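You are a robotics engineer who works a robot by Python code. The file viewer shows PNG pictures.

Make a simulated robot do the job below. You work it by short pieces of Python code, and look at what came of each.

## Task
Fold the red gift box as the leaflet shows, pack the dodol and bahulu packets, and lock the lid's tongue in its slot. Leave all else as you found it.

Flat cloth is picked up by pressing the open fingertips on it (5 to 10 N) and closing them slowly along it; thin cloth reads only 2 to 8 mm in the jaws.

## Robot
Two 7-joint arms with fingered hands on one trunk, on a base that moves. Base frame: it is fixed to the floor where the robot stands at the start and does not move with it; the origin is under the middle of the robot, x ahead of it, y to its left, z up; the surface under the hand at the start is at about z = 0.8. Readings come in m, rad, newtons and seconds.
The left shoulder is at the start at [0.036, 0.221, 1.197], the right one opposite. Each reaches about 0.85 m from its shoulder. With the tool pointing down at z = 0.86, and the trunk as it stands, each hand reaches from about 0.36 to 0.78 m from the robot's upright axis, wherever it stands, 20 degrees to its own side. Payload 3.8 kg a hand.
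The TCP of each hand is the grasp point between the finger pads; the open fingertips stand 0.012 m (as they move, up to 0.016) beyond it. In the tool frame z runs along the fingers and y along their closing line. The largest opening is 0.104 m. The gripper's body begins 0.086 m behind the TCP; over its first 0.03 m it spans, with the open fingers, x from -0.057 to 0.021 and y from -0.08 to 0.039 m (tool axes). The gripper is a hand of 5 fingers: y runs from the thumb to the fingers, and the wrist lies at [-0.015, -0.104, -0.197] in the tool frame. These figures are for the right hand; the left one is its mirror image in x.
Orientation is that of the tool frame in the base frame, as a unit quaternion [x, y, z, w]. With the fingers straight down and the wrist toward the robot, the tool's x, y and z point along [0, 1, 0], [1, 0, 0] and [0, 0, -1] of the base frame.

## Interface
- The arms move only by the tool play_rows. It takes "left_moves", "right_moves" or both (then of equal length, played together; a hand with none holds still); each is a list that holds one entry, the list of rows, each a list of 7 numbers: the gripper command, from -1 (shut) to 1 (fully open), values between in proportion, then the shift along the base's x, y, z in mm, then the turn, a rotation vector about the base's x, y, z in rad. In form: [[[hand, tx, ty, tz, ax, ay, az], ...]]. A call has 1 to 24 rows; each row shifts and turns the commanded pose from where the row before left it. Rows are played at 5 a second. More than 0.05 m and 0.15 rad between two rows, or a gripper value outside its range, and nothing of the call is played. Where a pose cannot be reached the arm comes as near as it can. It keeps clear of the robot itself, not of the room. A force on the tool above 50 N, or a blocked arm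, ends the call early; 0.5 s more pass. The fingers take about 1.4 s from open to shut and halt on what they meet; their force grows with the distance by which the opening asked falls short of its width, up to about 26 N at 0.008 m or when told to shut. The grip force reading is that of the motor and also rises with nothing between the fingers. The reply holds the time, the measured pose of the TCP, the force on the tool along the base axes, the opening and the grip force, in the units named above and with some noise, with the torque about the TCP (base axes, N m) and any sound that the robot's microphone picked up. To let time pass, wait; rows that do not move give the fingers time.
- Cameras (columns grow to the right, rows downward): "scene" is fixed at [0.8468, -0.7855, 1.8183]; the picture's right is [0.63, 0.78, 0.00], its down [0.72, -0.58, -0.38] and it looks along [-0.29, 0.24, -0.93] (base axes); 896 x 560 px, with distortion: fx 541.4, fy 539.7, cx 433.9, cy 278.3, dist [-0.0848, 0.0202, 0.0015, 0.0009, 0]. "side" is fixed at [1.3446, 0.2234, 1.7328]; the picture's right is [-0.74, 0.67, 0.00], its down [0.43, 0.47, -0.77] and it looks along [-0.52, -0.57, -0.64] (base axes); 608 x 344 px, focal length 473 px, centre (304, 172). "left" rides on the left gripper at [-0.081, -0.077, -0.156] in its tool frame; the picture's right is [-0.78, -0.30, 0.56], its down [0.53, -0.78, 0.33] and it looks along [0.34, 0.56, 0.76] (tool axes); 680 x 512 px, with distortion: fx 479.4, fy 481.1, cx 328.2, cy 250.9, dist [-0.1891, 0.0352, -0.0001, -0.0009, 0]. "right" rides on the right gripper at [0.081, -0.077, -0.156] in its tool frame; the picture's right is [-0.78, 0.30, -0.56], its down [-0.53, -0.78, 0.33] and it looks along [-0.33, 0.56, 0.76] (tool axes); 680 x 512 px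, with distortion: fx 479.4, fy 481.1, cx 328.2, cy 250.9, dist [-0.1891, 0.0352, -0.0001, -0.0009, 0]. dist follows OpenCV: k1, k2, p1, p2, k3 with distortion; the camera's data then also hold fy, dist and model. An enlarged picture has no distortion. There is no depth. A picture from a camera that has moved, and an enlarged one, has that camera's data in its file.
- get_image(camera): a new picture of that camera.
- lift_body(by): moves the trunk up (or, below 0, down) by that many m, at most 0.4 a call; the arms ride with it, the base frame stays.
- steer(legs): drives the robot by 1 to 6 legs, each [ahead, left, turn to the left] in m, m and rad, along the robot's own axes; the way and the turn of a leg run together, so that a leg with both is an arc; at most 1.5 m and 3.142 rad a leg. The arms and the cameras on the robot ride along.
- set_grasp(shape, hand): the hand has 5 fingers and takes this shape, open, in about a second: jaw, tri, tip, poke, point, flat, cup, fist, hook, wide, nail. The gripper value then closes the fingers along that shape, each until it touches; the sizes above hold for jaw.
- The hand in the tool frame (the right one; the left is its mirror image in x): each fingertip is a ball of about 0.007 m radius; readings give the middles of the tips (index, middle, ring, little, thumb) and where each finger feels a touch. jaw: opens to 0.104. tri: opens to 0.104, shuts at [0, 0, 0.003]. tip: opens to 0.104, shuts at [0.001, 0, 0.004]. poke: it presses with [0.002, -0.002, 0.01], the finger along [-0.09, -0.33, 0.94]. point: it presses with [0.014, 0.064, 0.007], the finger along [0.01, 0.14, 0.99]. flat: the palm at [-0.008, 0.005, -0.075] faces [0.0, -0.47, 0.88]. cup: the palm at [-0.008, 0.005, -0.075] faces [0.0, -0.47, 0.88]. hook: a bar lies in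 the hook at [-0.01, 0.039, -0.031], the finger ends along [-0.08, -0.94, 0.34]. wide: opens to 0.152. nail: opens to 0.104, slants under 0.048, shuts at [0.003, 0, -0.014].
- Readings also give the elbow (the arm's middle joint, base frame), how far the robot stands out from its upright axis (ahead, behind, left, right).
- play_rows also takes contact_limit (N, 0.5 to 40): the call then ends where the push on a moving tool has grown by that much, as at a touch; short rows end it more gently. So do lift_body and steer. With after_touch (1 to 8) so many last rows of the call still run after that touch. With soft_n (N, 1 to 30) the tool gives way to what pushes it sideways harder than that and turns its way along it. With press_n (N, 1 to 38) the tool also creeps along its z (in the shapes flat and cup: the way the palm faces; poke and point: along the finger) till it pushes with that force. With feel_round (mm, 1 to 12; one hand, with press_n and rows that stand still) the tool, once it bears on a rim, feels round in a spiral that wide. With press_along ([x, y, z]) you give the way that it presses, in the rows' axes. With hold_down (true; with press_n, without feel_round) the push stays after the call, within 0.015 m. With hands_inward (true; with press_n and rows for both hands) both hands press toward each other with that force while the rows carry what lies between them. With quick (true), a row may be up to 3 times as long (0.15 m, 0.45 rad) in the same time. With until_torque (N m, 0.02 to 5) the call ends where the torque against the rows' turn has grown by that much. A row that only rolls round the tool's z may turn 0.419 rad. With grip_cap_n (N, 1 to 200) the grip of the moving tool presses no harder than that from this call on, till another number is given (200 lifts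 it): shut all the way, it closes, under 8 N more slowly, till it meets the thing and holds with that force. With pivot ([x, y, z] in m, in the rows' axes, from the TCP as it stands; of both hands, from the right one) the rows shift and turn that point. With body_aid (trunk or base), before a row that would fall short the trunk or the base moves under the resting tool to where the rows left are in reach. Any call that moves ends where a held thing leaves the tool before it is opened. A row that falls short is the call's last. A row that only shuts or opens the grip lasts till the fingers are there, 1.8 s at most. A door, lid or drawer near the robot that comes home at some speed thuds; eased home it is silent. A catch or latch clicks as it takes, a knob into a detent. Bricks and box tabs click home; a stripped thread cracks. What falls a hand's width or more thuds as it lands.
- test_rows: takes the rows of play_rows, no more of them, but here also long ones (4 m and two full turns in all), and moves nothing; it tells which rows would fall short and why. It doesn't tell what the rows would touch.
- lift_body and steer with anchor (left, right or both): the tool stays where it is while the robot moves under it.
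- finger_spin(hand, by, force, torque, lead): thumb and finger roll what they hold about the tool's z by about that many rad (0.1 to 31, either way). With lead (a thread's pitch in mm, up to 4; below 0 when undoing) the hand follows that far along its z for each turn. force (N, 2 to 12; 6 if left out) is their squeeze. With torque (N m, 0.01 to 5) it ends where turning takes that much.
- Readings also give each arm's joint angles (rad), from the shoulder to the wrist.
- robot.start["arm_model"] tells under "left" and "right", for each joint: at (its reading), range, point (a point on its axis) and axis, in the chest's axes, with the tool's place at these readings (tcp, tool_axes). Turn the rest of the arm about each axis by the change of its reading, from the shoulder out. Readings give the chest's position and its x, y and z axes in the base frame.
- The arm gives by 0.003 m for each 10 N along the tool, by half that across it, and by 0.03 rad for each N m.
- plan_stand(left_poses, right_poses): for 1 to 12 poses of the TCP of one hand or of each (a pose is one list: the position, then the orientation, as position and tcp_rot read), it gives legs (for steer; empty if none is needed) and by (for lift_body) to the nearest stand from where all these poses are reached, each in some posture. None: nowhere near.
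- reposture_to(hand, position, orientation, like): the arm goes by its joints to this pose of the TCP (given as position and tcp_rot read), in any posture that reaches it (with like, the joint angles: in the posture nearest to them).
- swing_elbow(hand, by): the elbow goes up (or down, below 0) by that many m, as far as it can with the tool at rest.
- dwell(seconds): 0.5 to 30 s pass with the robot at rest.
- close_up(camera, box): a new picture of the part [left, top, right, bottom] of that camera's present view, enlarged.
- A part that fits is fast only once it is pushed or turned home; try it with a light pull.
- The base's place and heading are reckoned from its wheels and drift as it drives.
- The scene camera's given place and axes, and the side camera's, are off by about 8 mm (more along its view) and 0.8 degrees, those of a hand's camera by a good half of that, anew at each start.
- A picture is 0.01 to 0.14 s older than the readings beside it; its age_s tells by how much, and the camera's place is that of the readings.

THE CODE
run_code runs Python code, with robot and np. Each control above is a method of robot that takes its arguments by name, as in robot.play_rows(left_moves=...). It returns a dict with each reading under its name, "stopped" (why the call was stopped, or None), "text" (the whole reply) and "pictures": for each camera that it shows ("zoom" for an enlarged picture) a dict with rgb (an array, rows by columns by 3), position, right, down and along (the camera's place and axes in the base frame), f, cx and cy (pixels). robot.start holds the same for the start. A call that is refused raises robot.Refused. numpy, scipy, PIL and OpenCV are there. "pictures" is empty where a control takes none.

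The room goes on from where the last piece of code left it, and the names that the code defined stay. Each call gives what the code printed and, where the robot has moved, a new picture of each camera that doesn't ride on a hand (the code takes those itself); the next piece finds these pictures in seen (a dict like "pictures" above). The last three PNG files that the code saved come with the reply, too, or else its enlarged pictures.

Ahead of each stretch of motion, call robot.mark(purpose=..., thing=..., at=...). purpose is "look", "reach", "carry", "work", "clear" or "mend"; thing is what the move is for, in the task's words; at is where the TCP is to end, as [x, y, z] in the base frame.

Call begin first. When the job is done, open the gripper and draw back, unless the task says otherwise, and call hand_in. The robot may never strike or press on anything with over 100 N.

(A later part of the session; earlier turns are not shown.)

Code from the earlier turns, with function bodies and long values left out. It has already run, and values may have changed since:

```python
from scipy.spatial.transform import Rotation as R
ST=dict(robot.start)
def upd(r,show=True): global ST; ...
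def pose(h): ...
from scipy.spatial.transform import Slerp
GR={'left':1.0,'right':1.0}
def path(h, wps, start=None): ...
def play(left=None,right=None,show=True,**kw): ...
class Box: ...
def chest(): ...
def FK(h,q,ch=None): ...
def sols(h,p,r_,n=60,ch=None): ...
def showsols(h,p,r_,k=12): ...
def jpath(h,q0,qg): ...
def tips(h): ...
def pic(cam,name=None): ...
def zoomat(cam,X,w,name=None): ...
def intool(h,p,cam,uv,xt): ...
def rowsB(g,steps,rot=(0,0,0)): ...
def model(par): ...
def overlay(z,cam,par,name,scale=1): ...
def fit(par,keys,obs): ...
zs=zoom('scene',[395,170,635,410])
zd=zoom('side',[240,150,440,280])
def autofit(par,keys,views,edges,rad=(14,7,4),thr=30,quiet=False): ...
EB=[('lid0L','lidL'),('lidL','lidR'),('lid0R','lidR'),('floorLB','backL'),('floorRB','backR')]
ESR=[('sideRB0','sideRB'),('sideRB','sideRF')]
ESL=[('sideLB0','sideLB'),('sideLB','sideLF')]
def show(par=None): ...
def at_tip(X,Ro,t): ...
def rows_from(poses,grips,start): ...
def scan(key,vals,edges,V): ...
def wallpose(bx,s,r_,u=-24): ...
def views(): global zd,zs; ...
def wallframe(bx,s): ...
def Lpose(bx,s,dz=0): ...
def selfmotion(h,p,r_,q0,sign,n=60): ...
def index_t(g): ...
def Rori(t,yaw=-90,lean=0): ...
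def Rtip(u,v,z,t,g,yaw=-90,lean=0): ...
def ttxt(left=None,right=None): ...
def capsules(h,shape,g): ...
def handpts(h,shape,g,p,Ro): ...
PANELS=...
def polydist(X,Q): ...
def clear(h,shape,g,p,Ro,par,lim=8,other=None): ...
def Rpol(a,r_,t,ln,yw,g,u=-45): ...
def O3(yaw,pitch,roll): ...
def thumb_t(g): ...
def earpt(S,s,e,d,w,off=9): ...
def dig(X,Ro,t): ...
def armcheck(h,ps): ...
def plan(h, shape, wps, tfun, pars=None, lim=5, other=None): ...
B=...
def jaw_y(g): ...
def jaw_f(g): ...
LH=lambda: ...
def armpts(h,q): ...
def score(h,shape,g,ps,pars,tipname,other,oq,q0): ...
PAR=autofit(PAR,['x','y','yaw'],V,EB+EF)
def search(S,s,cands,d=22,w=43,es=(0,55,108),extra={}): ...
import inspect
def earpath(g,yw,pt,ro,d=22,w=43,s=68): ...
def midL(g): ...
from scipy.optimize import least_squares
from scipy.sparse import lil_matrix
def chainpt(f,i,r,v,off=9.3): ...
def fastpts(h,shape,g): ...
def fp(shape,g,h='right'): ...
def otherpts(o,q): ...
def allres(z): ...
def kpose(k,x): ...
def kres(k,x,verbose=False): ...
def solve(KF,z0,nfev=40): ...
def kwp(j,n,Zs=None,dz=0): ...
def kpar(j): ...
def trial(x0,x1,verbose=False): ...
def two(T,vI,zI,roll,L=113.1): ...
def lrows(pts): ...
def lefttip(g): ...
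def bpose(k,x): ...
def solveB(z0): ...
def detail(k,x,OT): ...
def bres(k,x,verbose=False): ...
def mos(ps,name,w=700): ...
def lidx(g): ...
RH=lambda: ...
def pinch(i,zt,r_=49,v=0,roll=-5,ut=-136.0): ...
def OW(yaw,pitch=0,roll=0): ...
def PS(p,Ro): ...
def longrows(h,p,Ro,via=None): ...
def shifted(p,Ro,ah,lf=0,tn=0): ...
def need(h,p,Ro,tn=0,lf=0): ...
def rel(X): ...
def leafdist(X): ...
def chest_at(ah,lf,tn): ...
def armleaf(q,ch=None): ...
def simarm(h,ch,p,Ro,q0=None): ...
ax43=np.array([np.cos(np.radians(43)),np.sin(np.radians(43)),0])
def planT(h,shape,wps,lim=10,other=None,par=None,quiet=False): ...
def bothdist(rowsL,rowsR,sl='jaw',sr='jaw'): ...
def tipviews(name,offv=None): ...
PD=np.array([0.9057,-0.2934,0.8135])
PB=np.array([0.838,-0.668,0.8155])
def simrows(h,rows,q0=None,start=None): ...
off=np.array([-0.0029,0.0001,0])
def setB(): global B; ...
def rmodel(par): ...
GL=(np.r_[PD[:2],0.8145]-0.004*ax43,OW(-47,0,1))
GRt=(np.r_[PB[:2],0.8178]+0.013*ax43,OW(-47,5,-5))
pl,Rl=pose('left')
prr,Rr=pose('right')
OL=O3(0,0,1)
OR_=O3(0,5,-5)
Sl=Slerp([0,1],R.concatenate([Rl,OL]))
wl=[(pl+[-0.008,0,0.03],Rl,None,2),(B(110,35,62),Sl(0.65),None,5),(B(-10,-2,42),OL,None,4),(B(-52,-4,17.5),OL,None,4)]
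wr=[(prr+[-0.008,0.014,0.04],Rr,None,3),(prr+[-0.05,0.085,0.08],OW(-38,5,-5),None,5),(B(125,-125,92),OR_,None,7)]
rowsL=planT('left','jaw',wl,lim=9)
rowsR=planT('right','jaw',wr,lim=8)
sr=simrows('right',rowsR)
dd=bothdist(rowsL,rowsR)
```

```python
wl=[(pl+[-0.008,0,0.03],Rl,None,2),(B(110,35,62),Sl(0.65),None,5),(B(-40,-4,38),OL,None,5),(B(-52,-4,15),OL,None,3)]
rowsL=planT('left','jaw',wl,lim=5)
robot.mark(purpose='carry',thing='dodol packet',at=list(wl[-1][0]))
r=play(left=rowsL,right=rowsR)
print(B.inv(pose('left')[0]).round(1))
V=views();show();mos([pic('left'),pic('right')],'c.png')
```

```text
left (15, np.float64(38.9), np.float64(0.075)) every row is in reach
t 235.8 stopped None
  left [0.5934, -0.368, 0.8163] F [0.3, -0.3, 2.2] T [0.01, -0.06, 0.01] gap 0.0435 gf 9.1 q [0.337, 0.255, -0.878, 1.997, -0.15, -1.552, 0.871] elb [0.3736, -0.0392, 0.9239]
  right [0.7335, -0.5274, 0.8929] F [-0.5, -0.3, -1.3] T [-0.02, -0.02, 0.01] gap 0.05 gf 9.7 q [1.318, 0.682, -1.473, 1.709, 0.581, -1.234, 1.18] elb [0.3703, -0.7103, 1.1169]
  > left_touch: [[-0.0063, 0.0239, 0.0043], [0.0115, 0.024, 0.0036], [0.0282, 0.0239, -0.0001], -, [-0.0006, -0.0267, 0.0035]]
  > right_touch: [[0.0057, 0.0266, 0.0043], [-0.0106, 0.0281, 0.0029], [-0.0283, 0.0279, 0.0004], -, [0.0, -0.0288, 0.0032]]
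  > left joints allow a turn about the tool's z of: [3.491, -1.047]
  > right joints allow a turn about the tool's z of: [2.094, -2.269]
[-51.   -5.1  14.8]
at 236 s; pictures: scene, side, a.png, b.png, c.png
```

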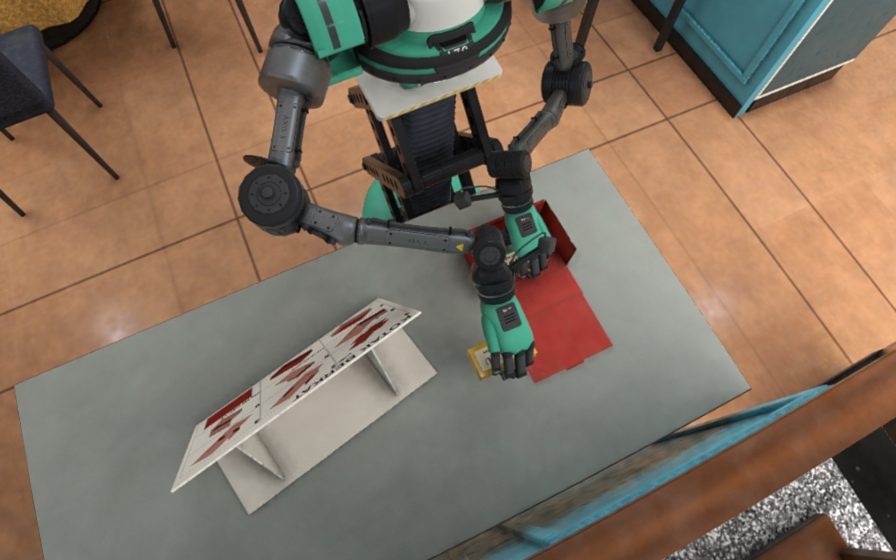

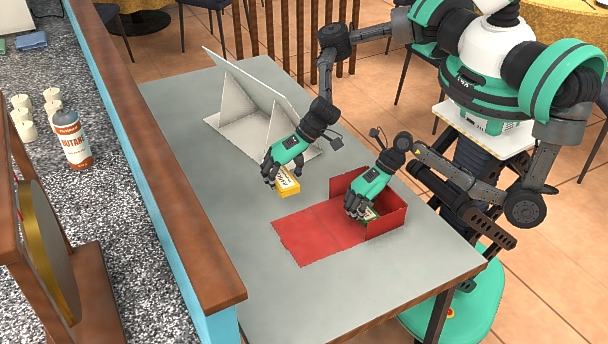

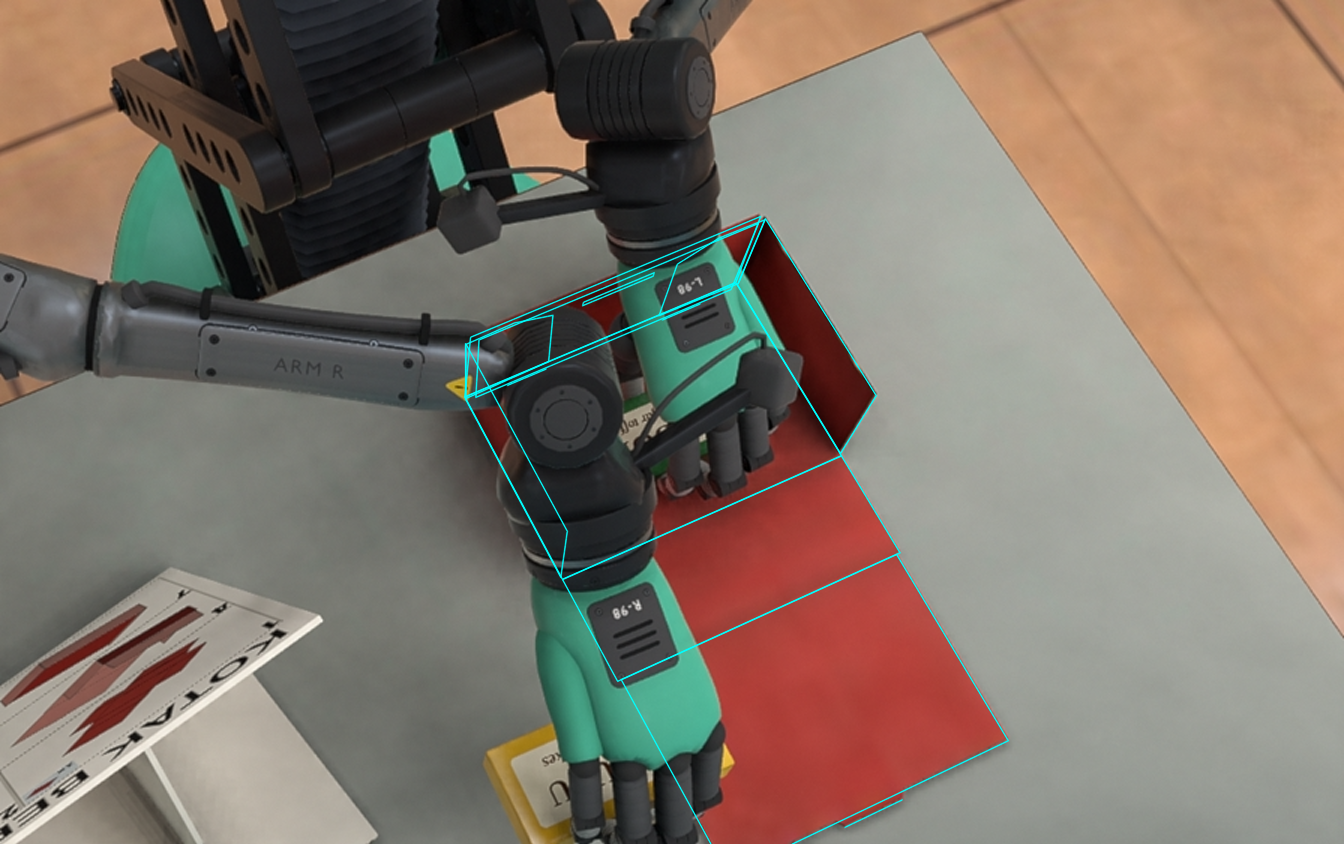

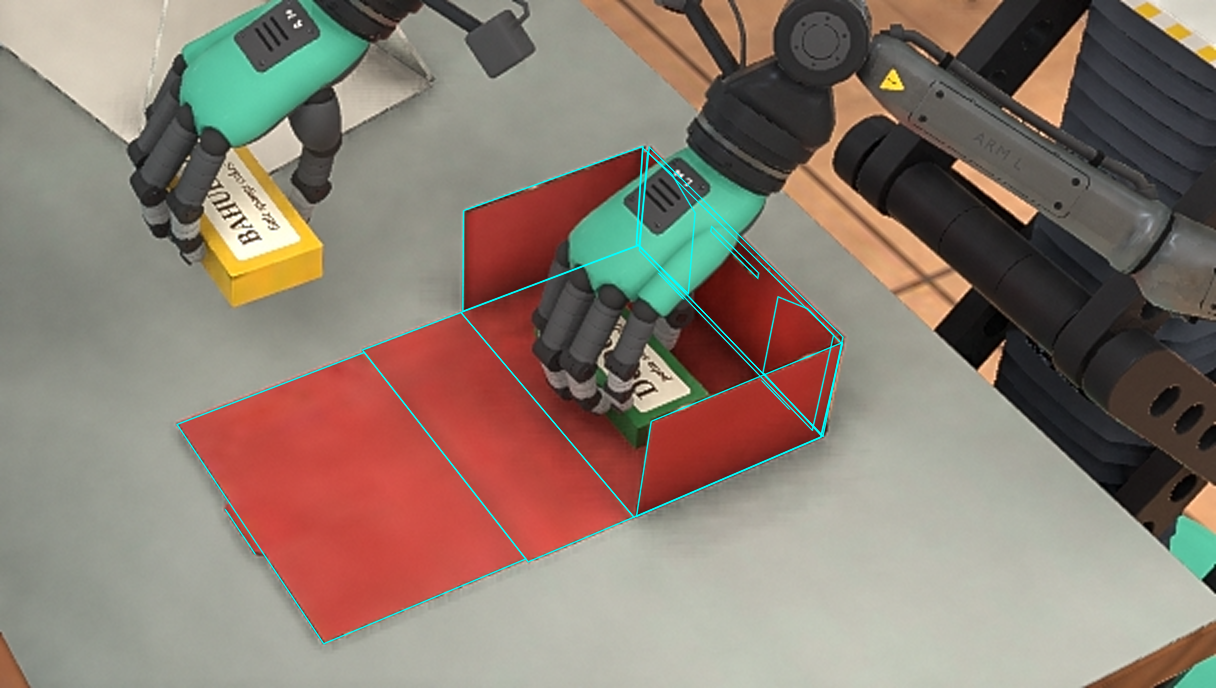

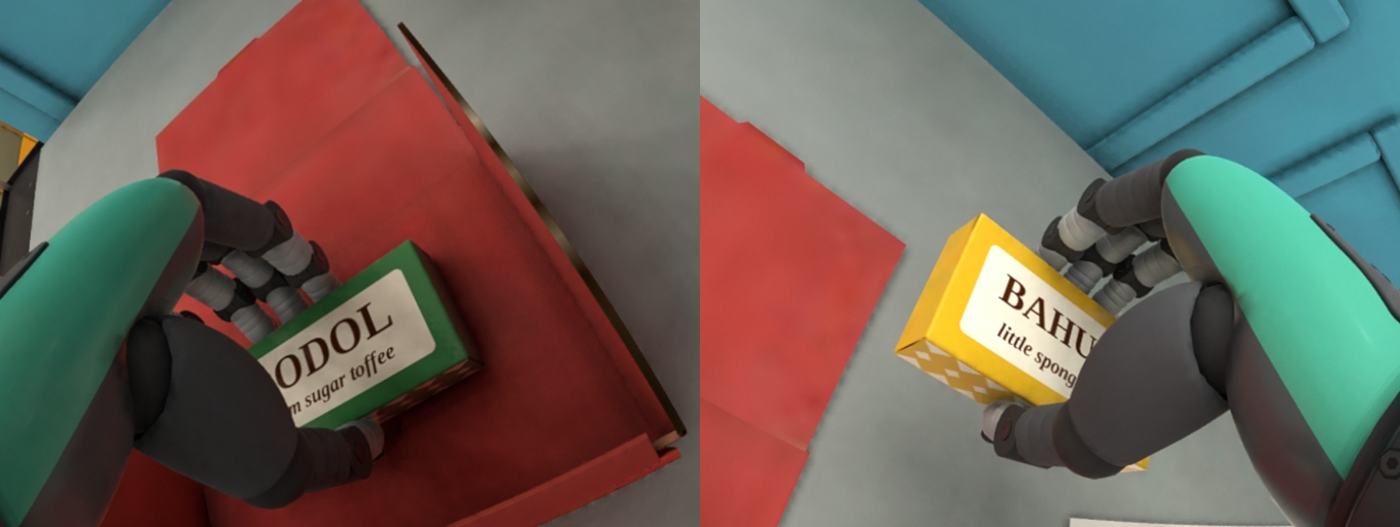

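```python
def lidpt(b,l,r,v,off_=8.6,th=0):
    b=np.radians(b);a=b+np.radians(l);D=lambda a:np.array([np.cos(a),0,np.sin(a)]);No=lambda a:np.array([np.sin(a),0,-np.cos(a)])
    X=np.array([0,v,0.])+66.5*D(b)+r*D(a)+off_*No(a);c=np.array([-127.8,0,-1.5]);return c+R.from_euler('y',-th,degrees=True).apply(X-c)
XL,rL,nL=fastpts('left','nail',1.0);rL=rL.astype(float);rL[nL=='idx0']=np.linspace(7,8.3,4);rL[np.isin(nL,['ring1','ring2','mid1','mid2','lit1','lit2'])]+=1.5
ITL=np.array([0,0.0588,0.002])
KL=[dict(b=b,l=l) for b,l in ((12,0),(22,3),(33,9),(45,18),(58,30),(72,45),(82,60),(86,74),(87,84),(90,90))]
for k in KL:
    N=rmodel(dict(PAR,b=k['b'],l=k['l']));k['polys']={n:np.array([N[a] for a in v]) for n,v in PANELS.items() if n in('sideL','lid','back','front')}
def lpose(k,x):
    yw,pt,ro,v,r_,o_=x;Ro=O3(yw,pt,ro);return at_tip(B(*lidpt(k['b'],k['l'],r_,v,o_)),Ro,ITL),Ro
SH=FK('left',ST['left_joint angles'])[2][1]
def lres(k,x,verbose=False):
    p_,Ro=lpose(k,x);X=p_+Ro.apply(XL);out=[]
    for n,pl_ in k['polys'].items():
        d=polydist(X,pl_)*1000-rL-0.75;m=np.full(len(X),8.0)
        if n=='lid': m=np.where(nL=='idx0',0,np.where(nL=='idx1',0.0 if k['b']<40 else 2.0,8.0));con=d[np.isin(nL,['idx0','idx1'])].min()
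        if n in('sideL','front'): m=np.where(np.isin(nL,['idx0','idx1']),5,8.0)
        out.append(np.linalg.norm(np.maximum(m-d,0))*3)
    out.append(np.linalg.norm(np.maximum(8-((X[:,2]-0.8)*1000-rL),0))*2)
    W=p_+Ro.apply([0.015,-0.104,-0.197]);reach=np.linalg.norm(W-SH)*1000
    out+=[con*3,max(0,reach-590)*0.5,(x[3]-np.interp(k['b']+k['l'],[12,70,180],[68,62,50]))*0.3,(x[4]-np.interp(k['b']+k['l'],[12,180],[96,98]))*0.5,(x[5]-8.6)*(0.1 if k['b']<40 else 2),(x[1]+8)*0.1,(x[0]+30)*0.05]
    if verbose: print(k['b'],k['l'],np.round(x),'idx',B.inv(X[0]).round(0),'reach',round(reach),'pen',np.round(out[:-5],1))
    return np.array(out)
def solveG(KS,res,z0,w):
    n=z0.shape[1]
    def allres(z):
        z=z.reshape(-1,n);o=[res(k,x) for k,x in zip(KS,z)];o+=[(z[j+1]-z[j])*w for j in range(len(z)-1)];return np.concatenate(o)
    nk=len(res(KS[0],z0[0]));S=lil_matrix((len(allres(z0.ravel())),z0.size))
    for j in range(len(KS)): S[j*nk:(j+1)*nk,j*n:(j+1)*n]=1
    for j in range(len(KS)-1):
        for c in range(n): S[len(KS)*nk+j*n+c,j*n+c]=1;S[len(KS)*nk+j*n+c,(j+1)*n+c]=1
    sol=least_squares(allres,z0.ravel(),jac_sparsity=S,max_nfev=50,x_scale=10);Z=sol.x.reshape(-1,n);print(sol.cost)
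    for k,x in zip(KS,Z): res(k,x,True)
    return Z
z0=np.array([[np.interp(j,[0,5],[-22,-35]),-8,np.interp(j,[0,9],[-68,-45]),np.interp(j,[0,9],[68,52]),97,np.interp(j,[0,3],[16,8.6])] for j in range(len(KL))],float)
ZL=solveG(KL,lres,z0,np.array([.25,.25,.25,.3,.3,.1]))
print(armcheck('left',[lpose(k,x) for k,x in zip(KL,ZL)]))
```

```text
22.341430588695353
12 0 [-15. -24. -67.  74.  96.  18.] idx [163.  74.  16.] reach 590 pen [ 0.   0.   0.   0.2  0.4 -0.2  0.1]
22 3 [-19. -18. -73.  72.  96.  15.] idx [155.  71.  52.] reach 584 pen [ 0.   0.   0.   0.1  0.  -0.   0. ]
33 9 [-24. -15. -76.  70.  96.  11.] idx [134.  70.  92.] reach 568 pen [0.  0.  0.  0.2 0.  0.1 0. ]
45 18 [-29. -13. -76.  67.  97.   8.] idx [ 98.  66. 129.] reach 541 pen [0.  0.  0.  0.2 0.  0.4 0. ]
58 30 [-31. -12. -71.  62.  97.   8.] idx [ 46.  61. 153.] reach 489 pen [0.  0.  0.  0.  0.  0.1 0. ]
72 45 [-33. -12. -67.  59.  97.   9.] idx [-17.  59. 153.] reach 433 pen [0.  0.  0.  0.1 0.  0.1 0. ]
82 60 [-33. -11. -63.  56.  98.   9.] idx [-63.  55. 132.] reach 391 pen [0.  0.  0.  0.  0.  0.1 0. ]
86 74 [-33. -11. -60.  53.  98.   8.] idx [-85.  53. 107.] reach 373 pen [0.  0.  0.  0.  0.  0.2 0. ]
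87 84 [-32. -12. -56.  52.  98.   8.] idx [-93.  52.  90.] reach 367 pen [0.  0.  0.  0.  0.  0.2 0. ]
90 90 [-32. -13. -53.  52.  98.   8.] idx [-99.  52.  74.] reach 362 pen [0.1 0.  0.  0.  0.  0.4 0. ]
([(0.63, np.float64(0.0)), (0.62, np.float64(0.0)), (0.53, np.float64(0.0)), (0.44, np.float64(0.0)), (0.41, np.float64(0.0)), (0.39, np.float64(0.0)), (0.42, np.float64(0.0)), (0.46, np.float64(0.0)), (0.44, np.float64(0.0)), (0.42, np.float64(0.0))], array([-0.01,  0.46, -0.06,  2.1 ,  1.33, -1.52,  0.26]))
at 236 s; pictures: none, as the robot has not moved
```

```python
pl,Rl=pose('left');prr,Rr=pose('right')
RH0=O3(-15,-22,-62);pH=at_tip(B(158,150,72),RH0,ITL);Sl=Slerp([0,1],R.concatenate([Rl,RH0]))
wl=[(pl,Rl,0.2,2),(pl+B(0,0,40)-B(0,0,0)+0.004*B.ax()[0],Rl,0.25,2),(B(-20,25,105),Sl(0.05),0.4,3),(B(40,115,125),Sl(0.4),0.8,5),(pH,RH0,1,7)]
wr=[(prr,Rr,None,8),(B(50,-25,78),OR_,None,5),(B(-42,12,58),OR_,None,4),(B(-51,12,35.5),OR_,None,3)]
rowsL=planT('left','jaw',wl,lim=8);rowsR=planT('right','jaw',wr,lim=8)
rowsL+= [[1,0,0,0,0,0,0]]
for k in range(2): rowsL[k][0]=0.2
print(simrows('right',rowsR)[0],bothdist(rowsL,rowsR))
```

```text
row 1 idx0-table:5 mid0-table:5 thb0-table:6
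 row 2 idx0-table:5 mid0-table:5 thb0-table:6
left (19, np.float64(25.0), np.float64(0.097)) every row is in reach
right (20, np.float64(32.8), np.float64(0.001)) right hand would fall short: row 15, 16, 17, 18, 19, 20 (row 15: the arm would meet the other arm; short by 0.024 m and 0.0 rad; the last pose is in reach with the trunk 
[83, 83, 83, 83, 83, 83, 83, 83, 89, 103, 118, 131, 139, 146, 149, 148, 147, 147, 146, 146] [105, 105, 96, 77, 59, 43, 37, 46, 53, 43, 41, 51, 70, 85, 112, 118, 130, 142, 152, 152]
at 236 s; pictures: scene, side
```

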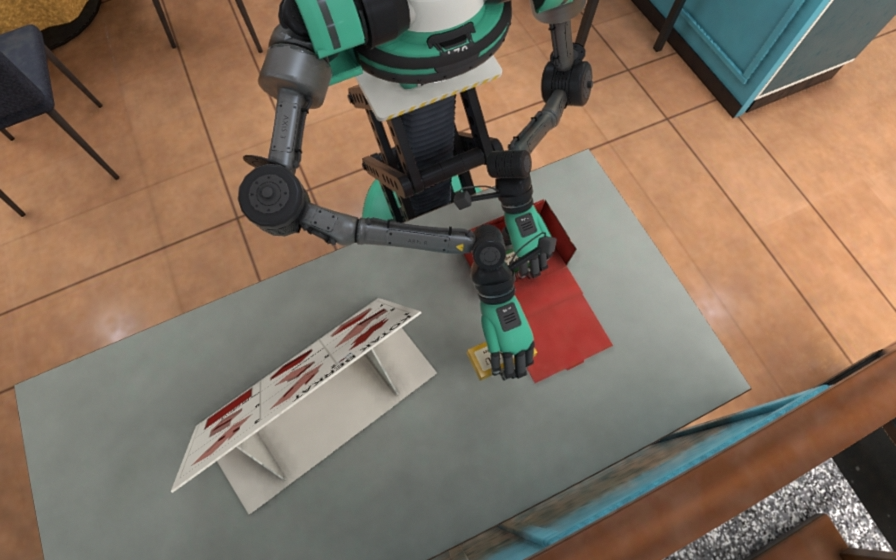

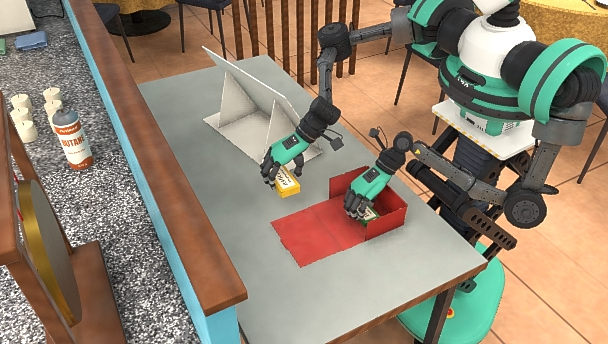

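```python
wl=[(pl,Rl,0.2,2),(pl+B(0,0,42)-B(0,0,0)+0.002*B.ax()[0],Rl,0.25,2),(B(-42,32,108),Sl(0.05),0.4,3),(B(15,135,125),Sl(0.4),0.8,5),(pH,RH0,1,7)]
wr=[(prr,Rr,None,9),(B(50,-25,78),OR_,None,5),(B(-42,12,58),OR_,None,4),(B(-51,12,35.5),OR_,None,3)]
rowsL=planT('left','jaw',wl,lim=8);rowsR=path('right',wr);rowsL+=[[1,0,0,0,0,0,0]]*2
for k in range(2): rowsL[k][0]=0.2
t=ttxt(left=rowsL,right=rowsR);print(t,bothdist(rowsL,rowsR))
if 'every row' in t:
    robot.mark(purpose='carry',thing='bahulu packet',at=list(wr[-1][0]))
    r=play(left=rowsL,right=rowsR)
    print(B.inv(pose('right')[0]).round(1))
    V=views();show();mos([pic('left'),pic('right')],'c.png')
```

```text
row 1 idx0-table:5 mid0-table:5 thb0-table:6
 row 2 idx0-table:5 mid0-table:5 thb0-table:6
left (19, np.float64(28.7), np.float64(0.097)) every row is in reach
every row is in reach [105, 105, 96, 77, 61, 50, 49, 61, 82, 90, 85, 77, 78, 85, 95, 117, 128, 139, 151, 152, 152]
t 241.3 stopped None
  left [0.7886, -0.2385, 0.8968] F [-0.5, 0.8, 0.4] T [0.02, 0.02, 0.03] gap 0.1009 gf 0.2 q [0.771, 0.241, 0.077, 0.998, 1.098, -1.599, 0.185] elb [0.4897, -0.0437, 0.9937]
  right [0.5984, -0.3503, 0.8378] F [-0.1, -0.7, -0.2] T [-0.02, -0.01, -0.01] gap 0.0501 gf 8.6 q [1.162, 0.387, -1.651, 1.97, 0.316, -1.648, 1.613] elb [0.3995, -0.6376, 1.0598]
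  > right_touch: [[0.0055, 0.027, 0.0033], [-0.0106, 0.0258, 0.0037], [-0.028, 0.0269, -0.0006], -, [0.0003, -0.0287, 0.003]]
  > left joints allow a turn about the tool's z of: [0.698, -1.396]
  > right joints allow a turn about the tool's z of: [1.396, -4.363]
[-50.5  13.3  36.3]
at 241 s; pictures: scene, side, a.png, b.png, c.png
```

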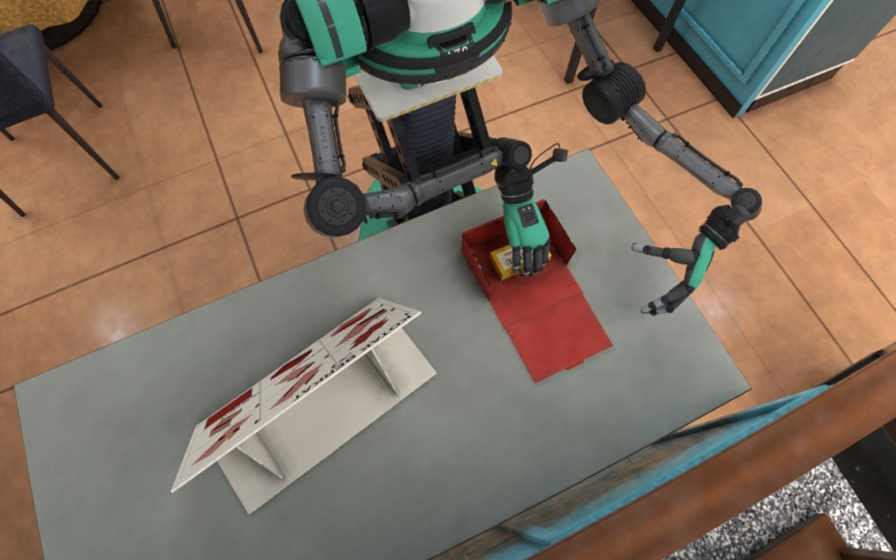

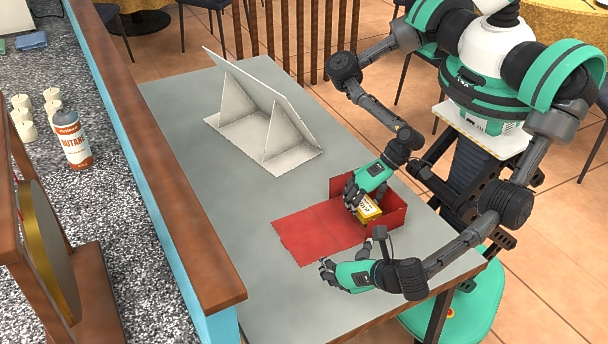

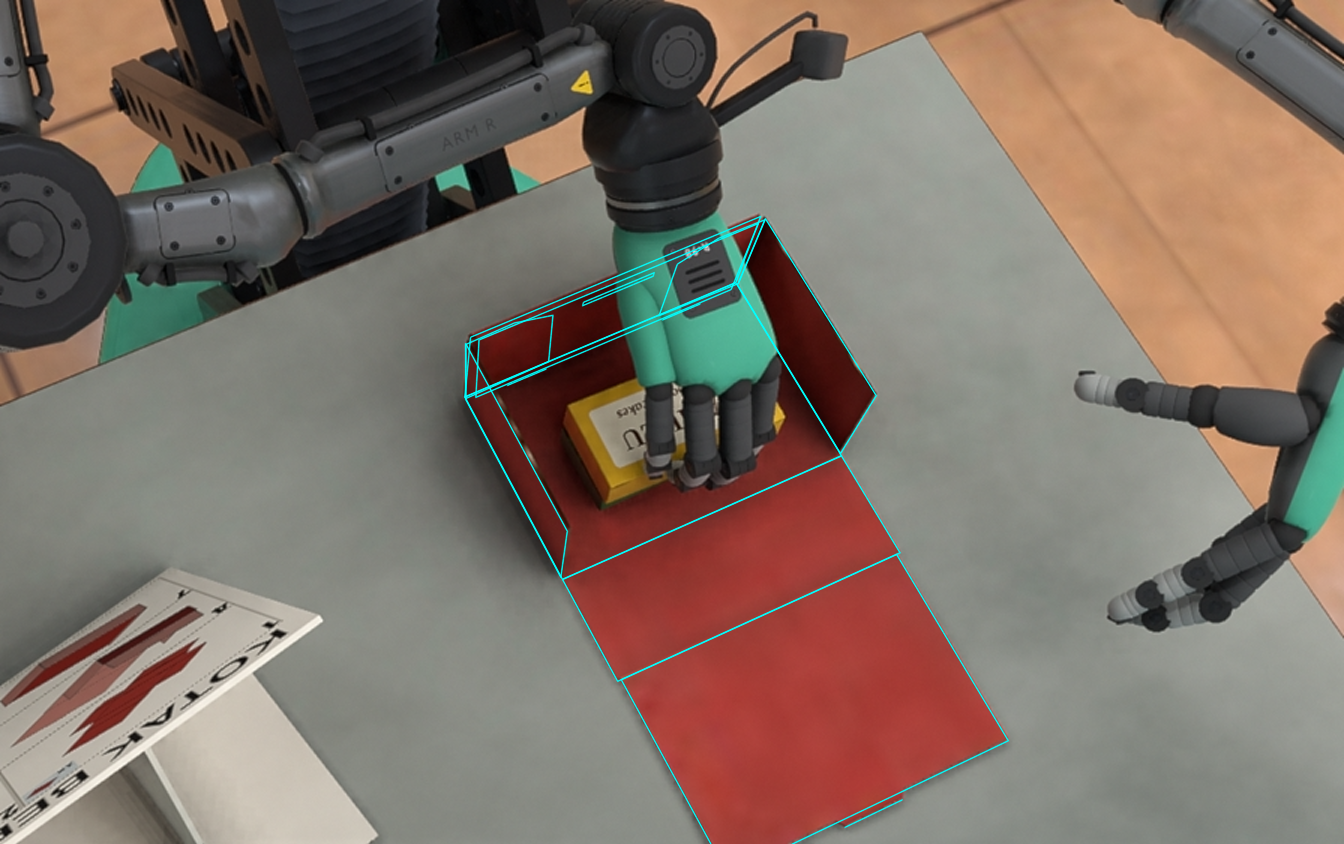

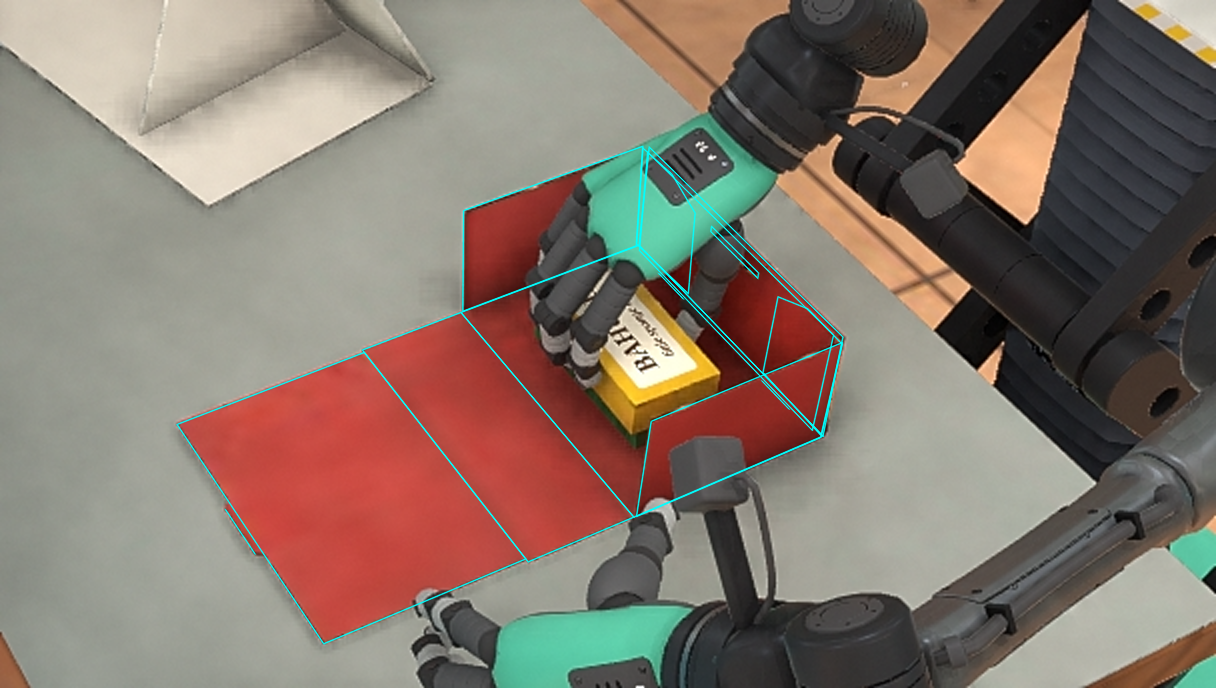

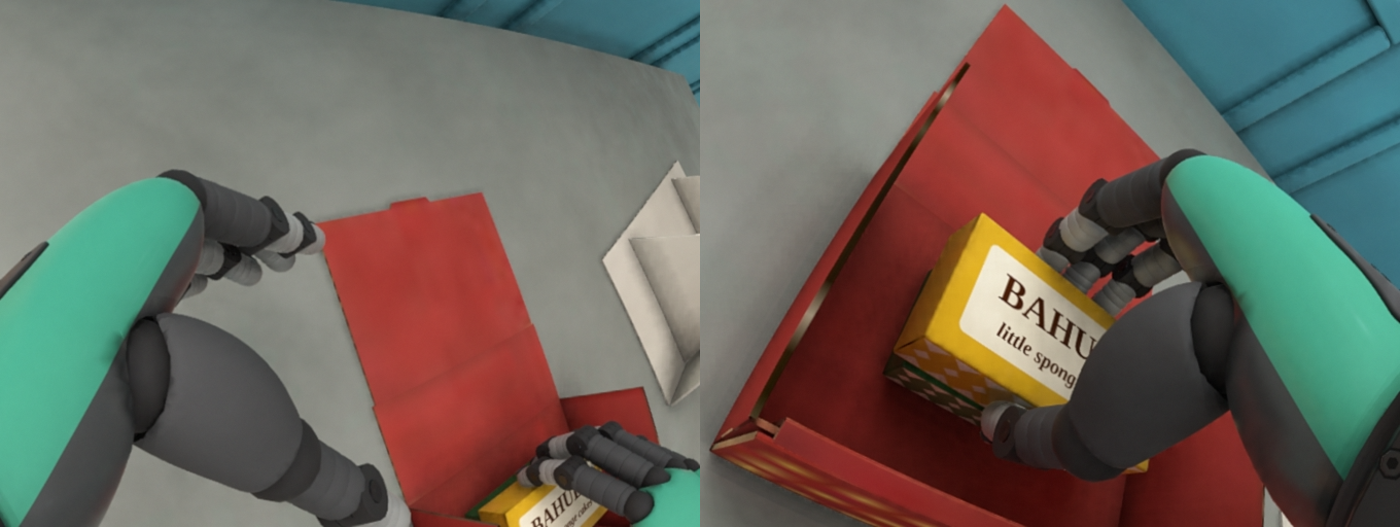

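```python
def tilted(p,Ro,th):
    c=B(-127.8,0,-1.5);ev=B.ax()[1];Rt=R.from_rotvec(-np.radians(th)*ev);return c+Rt.apply(p-c),Rt*Ro
prr,Rr=pose('right')
for v,pt,ro in ((5,18,0),(5,10,0),(0,18,20),(-10,18,30),(-10,12,20),(0,5,10),(-20,18,40)):
    Ro=O3(0,pt,ro);p=B(-124.5,v,42);rows=path('right',[(B(-100,v,105),Ro,0,3),(p,Ro,-0.5,3),tilted(p,Ro,7)+(-1,2),tilted(p,Ro,14)+(-1,2)])
    print(v,pt,ro,ttxt(right=rows)[:120],'|',clear('right','jaw',-0.85,p,Ro,PAR,4))
```

```text
5 18 0 every row is in reach | lit0-earR:-1 lit1-earR:1 idx1-front:3 idx2-front:3 lit0-front:-1 lit1-front:-2 thb0-front:-0 idx0-inner:1 idx1-inner:-0 idx2-inner:-0 lit0-inner:-4 lit1-inner:-5 mid0-inner:2 mid1-inner:3 ring0-inner:1 ring1-inner:1 thb0-inner:3
5 10 0 every row is in reach | lit0-earR:1 lit1-earR:3 lit0-front:3 lit1-front:2 thb0-front:1 idx0-inner:1 idx1-inner:2 lit0-inner:-1 lit1-inner:-1 mid0-inner:1 ring0-inner:2 ring1-inner:4
0 18 20 every row is in reach | lit0-earR:3 lit1-earR:0 lit2-earR:-0 idx0-front:4 idx1-front:3 idx2-front:3 lit1-front:1 lit2-front:1 thb0-front:0 idx0-inner:0 idx1-inner:-1 idx2-inner:-0 lit0-inner:1 lit1-inner:-2 lit2-inner:-3 mid0-inner:3 thb0-inner:4
-10 18 30 every row is in reach | lit1-earR:3 lit2-earR:-0 idx0-front:4 idx1-front:3 idx2-front:3 lit2-front:1 thb0-front:0 idx0-inner:0 idx1-inner:-1 idx2-inner:-0 lit0-inner:4 lit1-inner:1 lit2-inner:-2 mid0-inner:3 thb0-inner:4
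-10 12 20 every row is in reach | lit0-earR:3 lit1-earR:3 lit2-earR:3 thb0-front:1 idx0-inner:1 idx1-inner:1 idx2-inner:3 lit0-inner:2 lit1-inner:1 lit2-inner:1 mid0-inner:2 ring0-inner:4
0 5 10 every row is in reach | lit0-earR:3 lit1-earR:4 thb0-front:1 idx0-inner:1 idx1-inner:3 lit0-inner:1 lit1-inner:2 mid0-inner:1 ring0-inner:2
-20 18 40 every row is in reach | lit1-sideR:2 lit2-sideR:-9 ring2-sideR:4 lit2-earR:2 idx0-front:4 idx1-front:3 idx2-front:3 thb0-front:0 idx0-inner:0 idx1-inner:-1 idx2-inner:-0 lit2-inner:2 mid0-inner:4 thb0-inner:4
at 241 s; pictures: scene, side
```

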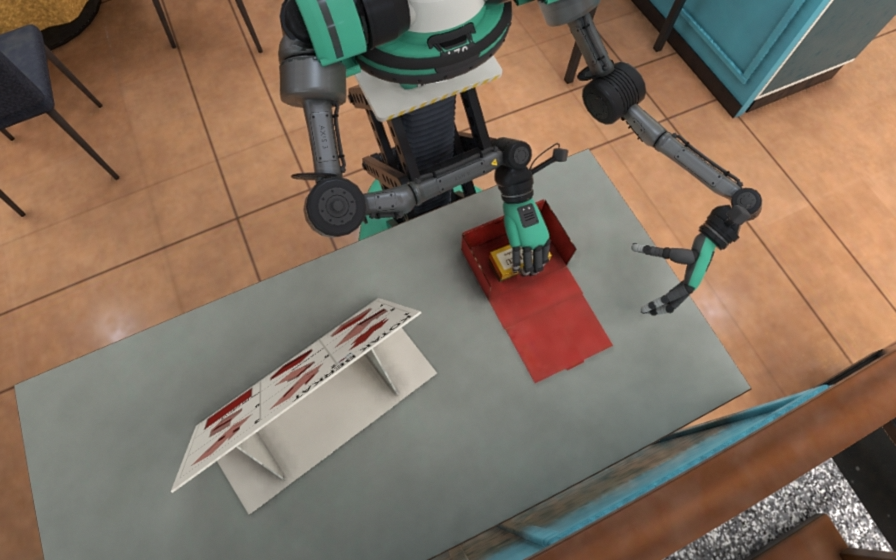

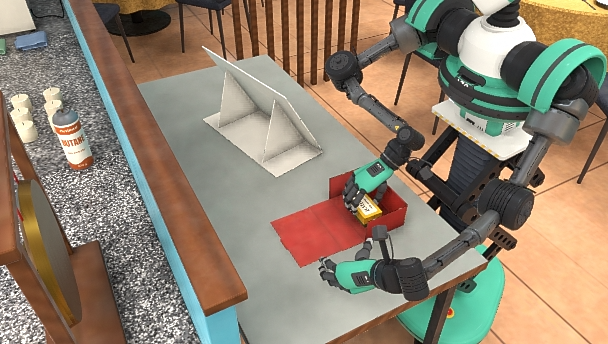

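```python
robot.mark(purpose='carry',thing='bahulu packet',at=list(prr-[0,0,0.0018]))
r=play(right=[[GR['right'],0,0,-1.8,0,0,0],[0.4,0,0,0,0,0,0]],show=False);print(ST['right_contact_force'],ST['right_finger_gap'])
robot.mark(purpose='reach',thing='front wall and lid of the gift box',at=list(B(-124,5,42)))
r=upd(robot.set_grasp(shape='nail',hand='left'),False);GR['left']=1
prr,Rr=pose('right');RP=O3(0,10,2)
wr=[(B(-52,13,72),Rr,0.35,2),(B(-88,9,106),O3(0,8,-1),0.0,3),(B(-122,5,88),RP,-0.3,2),(B(-124,5,42),RP,-0.4,3)]
rowsR=planT('right','jaw',wr,lim=7)
R0=O3(*ZL[0][:3]);wl=[(at_tip(B(162,125,21),R0,ITL),R0,1,10)]
rowsL=planT('left','nail',wl,lim=9)
t=ttxt(left=rowsL,right=rowsR);print(t,bothdist(rowsL,rowsR,'nail'))
```

```text
[0.0, 0.1, 0.4] 0.0722
right (10, np.float64(21.3), np.float64(0.031)) every row is in reach
left (10, np.float64(5.7), np.float64(0.009)) every row is in reach
every row is in reach [150, 148, 152, 161, 172, 187, 198, 198, 197, 195]
at 244 s; pictures: scene, side
```

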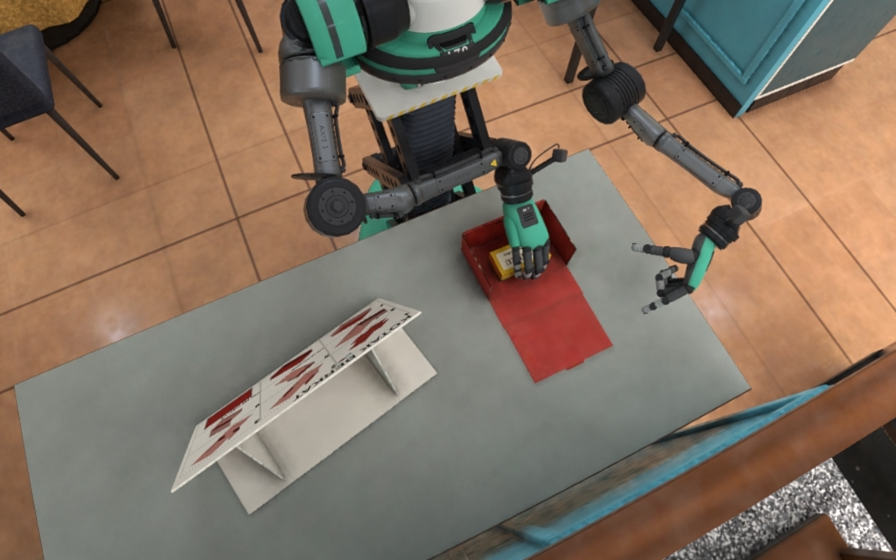

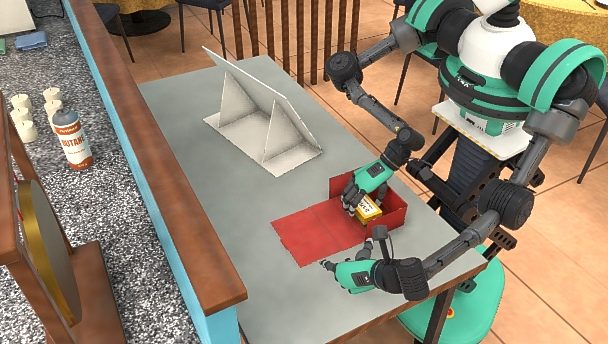

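```python
r=play(left=rowsL,right=rowsR,show=False);print(r['stopped'],ST['left_contact_force'],ST['right_contact_force'],r.get('left_touch'),r.get('right_touch'),B.inv(pose('right')[0]).round(1))
if r['stopped'] is None and np.linalg.norm(ST['right_contact_force'])<3:
    PINCH=pose('right')
    ps=[PINCH]+[tilted(*PINCH,th) for th in(2,5,8,10.5,12)]
    rows=rows_from(ps,[-1]*6,PINCH)
    robot.mark(purpose='work',thing='gift box, tipped so the lid lifts',at=list(ps[-1][0]))
    r=play(right=rows,grip_cap_n=18)
    V=views();show();pic('left','c.png')
```

```text
None [0.2, 0.1, 0.3] [0.6, 0.1, 0.2] None None [-124.4    2.6   42.1]
t 251.5 stopped None
  left [0.7853, -0.2683, 0.8477] F [0.4, 0.2, -0.5] T [0.0, -0.02, -0.01] gap 0.0936 gf 0.0 q [0.806, 0.183, 0.073, 0.768, 1.103, -1.497, 0.089] elb [0.4935, -0.0625, 1.0011]
  right [0.5154, -0.3391, 0.8437] F [1.0, -0.6, -0.1] T [-0.02, 0.16, 0.04] gap 0.0016 gf 18.5 q [1.087, 0.422, -1.944, 2.243, -0.192, -1.843, 1.894] elb [0.3803, -0.6425, 1.0376]
  > right_touch: [[0.0076, 0.0019, 0.003], [-0.0102, 0.0007, 0.0014], [-0.0265, -0.0014, -0.0009], [-0.041, 0.0006, -0.0143], [0.0017, -0.0061, 0.0049]]
  > right joints allow a turn about the tool's z of: [1.047, -2.094]
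at 253 s; pictures: scene, side, a.png, b.png, c.png
```

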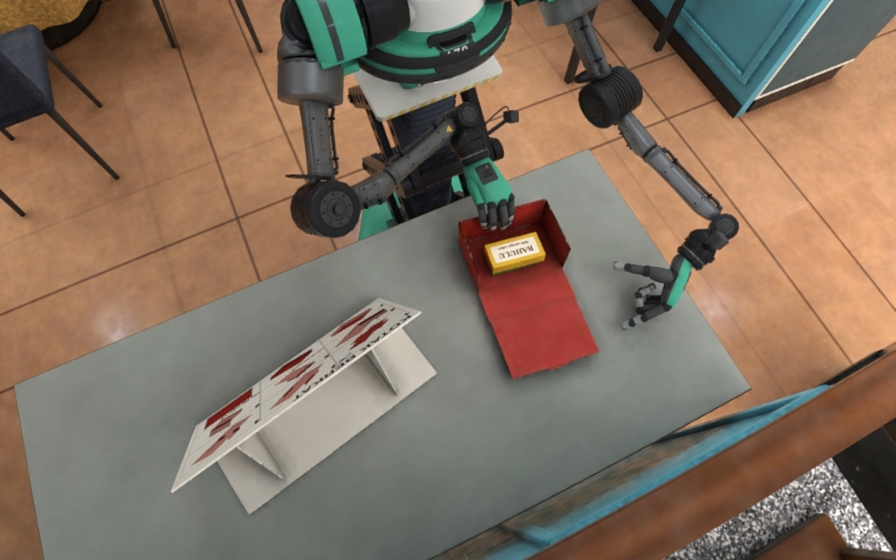

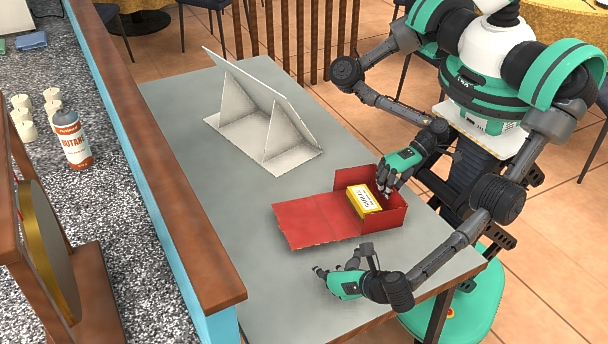

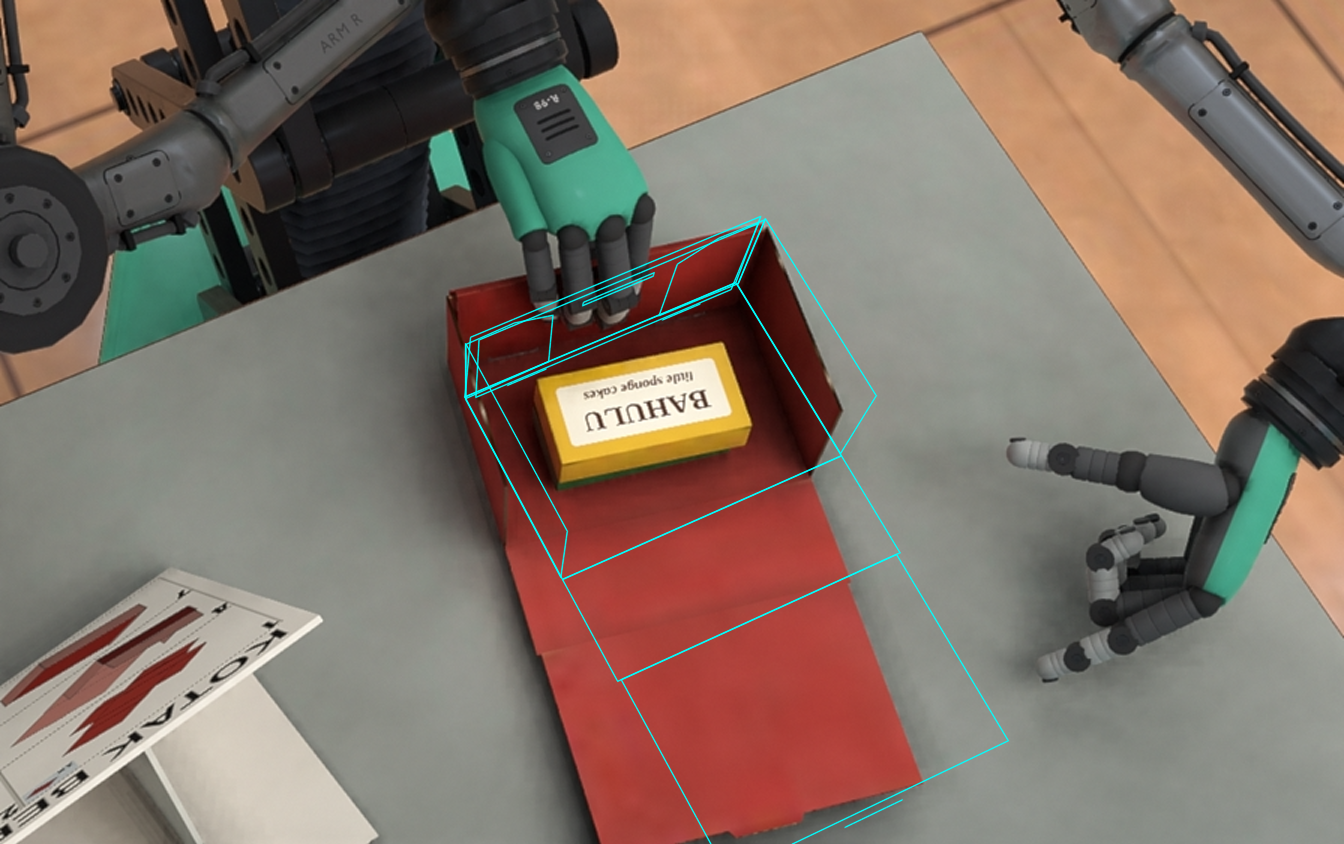

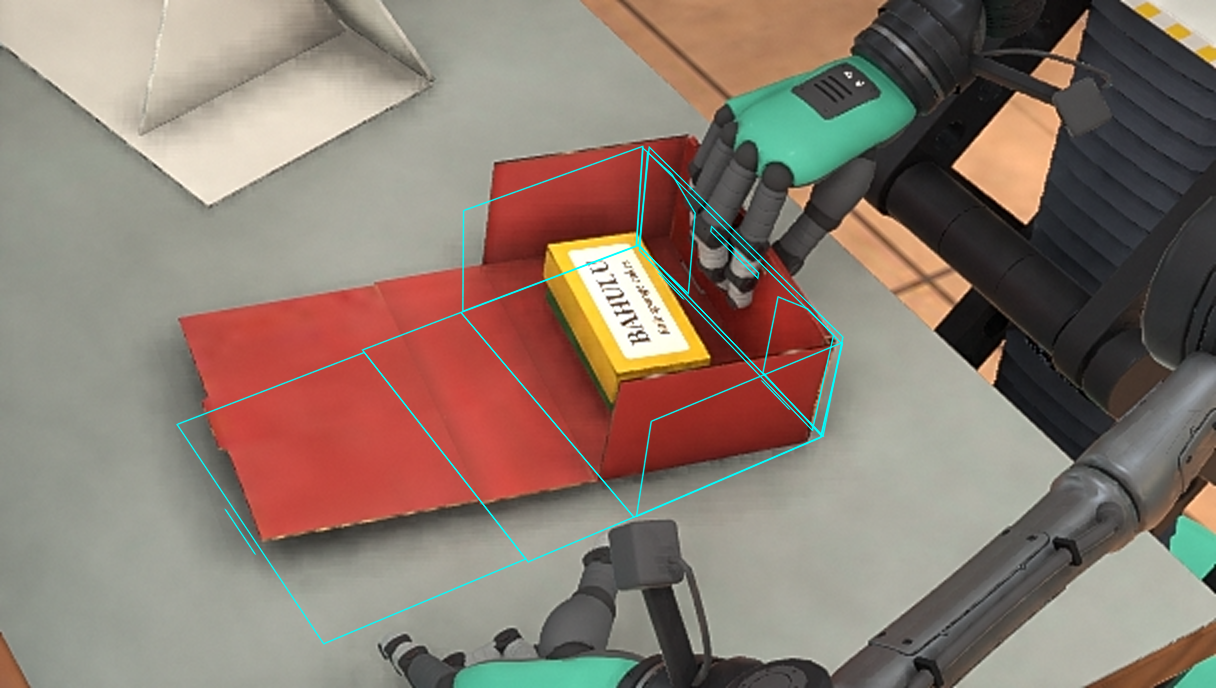

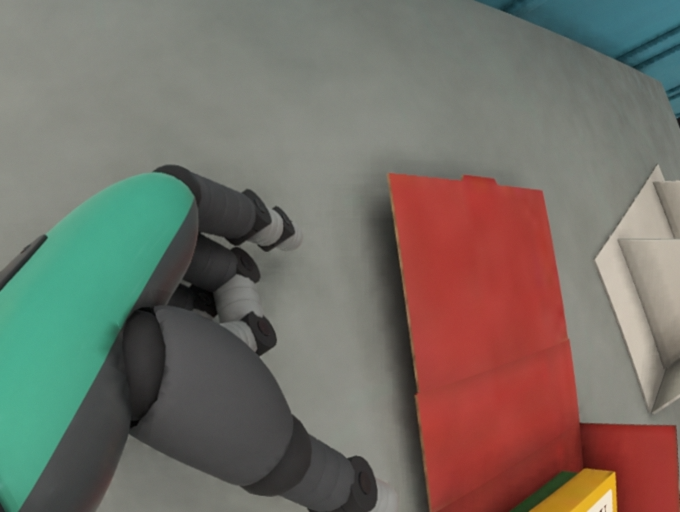

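```python
_model=model
def model(par):
    N,E=_model(par);th=par.get('th',0)
    if th:
        bx=Box((par['x'],par['y']),par['yaw'],par.get('z',0.8030));c=bx(-127.8,0,-1.5);Rt=R.from_rotvec(-np.radians(th)*bx.ax()[1])
        N={k:c+Rt.apply(v-c) for k,v in N.items()}
    return N,E
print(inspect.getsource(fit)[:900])
obs=[(zs,'scene','lidL',921/1.5,779/1.5),(zd,'side','lidL',264/2,540/2),(zd,'side','lidR',178/2,319/2),(zs,'scene','floorLB',812/1.5,476/1.5),(zd,'side','floorLB',599/2,479/2),(zs,'scene','sideLB',843/1.5,410/1.5),(zd,'side','sideLB',618/2,379/2),(zd,'side','sideRB',494/2,163/2),(zs,'scene','frontR',447/1.5,293/1.5),(zs,'scene','backR',538/1.5,655/1.5),(zd,'side','floorLF',808/2,440/2)]
p1=fit(dict(PAR,th=8,b=-3,yaw=-25),['x','y','yaw','th','b'],obs);print(p1)
V=views();p2=autofit(p1,['x','y','yaw','th','b'],V,EB+ESL+ESR);show(p2)
print({k:B.inv(rmodel(p2)[k]).round(0) for k in('lidL','lidR','lid0L','floorLB')})
```

```text
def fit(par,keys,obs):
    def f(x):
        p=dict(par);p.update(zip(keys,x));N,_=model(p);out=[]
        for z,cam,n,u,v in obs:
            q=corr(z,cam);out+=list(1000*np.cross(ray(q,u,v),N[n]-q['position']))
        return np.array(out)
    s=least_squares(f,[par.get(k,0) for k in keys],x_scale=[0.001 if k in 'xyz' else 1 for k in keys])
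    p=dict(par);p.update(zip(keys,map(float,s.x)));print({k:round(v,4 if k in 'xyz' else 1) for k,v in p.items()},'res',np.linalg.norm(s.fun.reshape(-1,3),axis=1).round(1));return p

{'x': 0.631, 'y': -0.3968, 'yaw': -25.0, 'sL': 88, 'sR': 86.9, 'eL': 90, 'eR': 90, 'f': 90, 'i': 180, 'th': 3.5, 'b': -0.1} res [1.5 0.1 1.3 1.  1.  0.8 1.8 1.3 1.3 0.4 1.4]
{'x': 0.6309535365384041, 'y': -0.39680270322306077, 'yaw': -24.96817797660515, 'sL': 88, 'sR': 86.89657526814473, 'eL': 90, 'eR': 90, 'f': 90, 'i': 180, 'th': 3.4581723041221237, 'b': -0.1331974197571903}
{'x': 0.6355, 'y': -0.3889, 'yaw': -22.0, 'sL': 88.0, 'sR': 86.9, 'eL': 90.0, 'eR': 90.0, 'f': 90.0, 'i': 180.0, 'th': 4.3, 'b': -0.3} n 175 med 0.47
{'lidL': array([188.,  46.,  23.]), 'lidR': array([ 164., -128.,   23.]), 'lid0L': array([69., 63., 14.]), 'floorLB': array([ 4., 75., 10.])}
at 256 s; pictures: a.png, b.png
```

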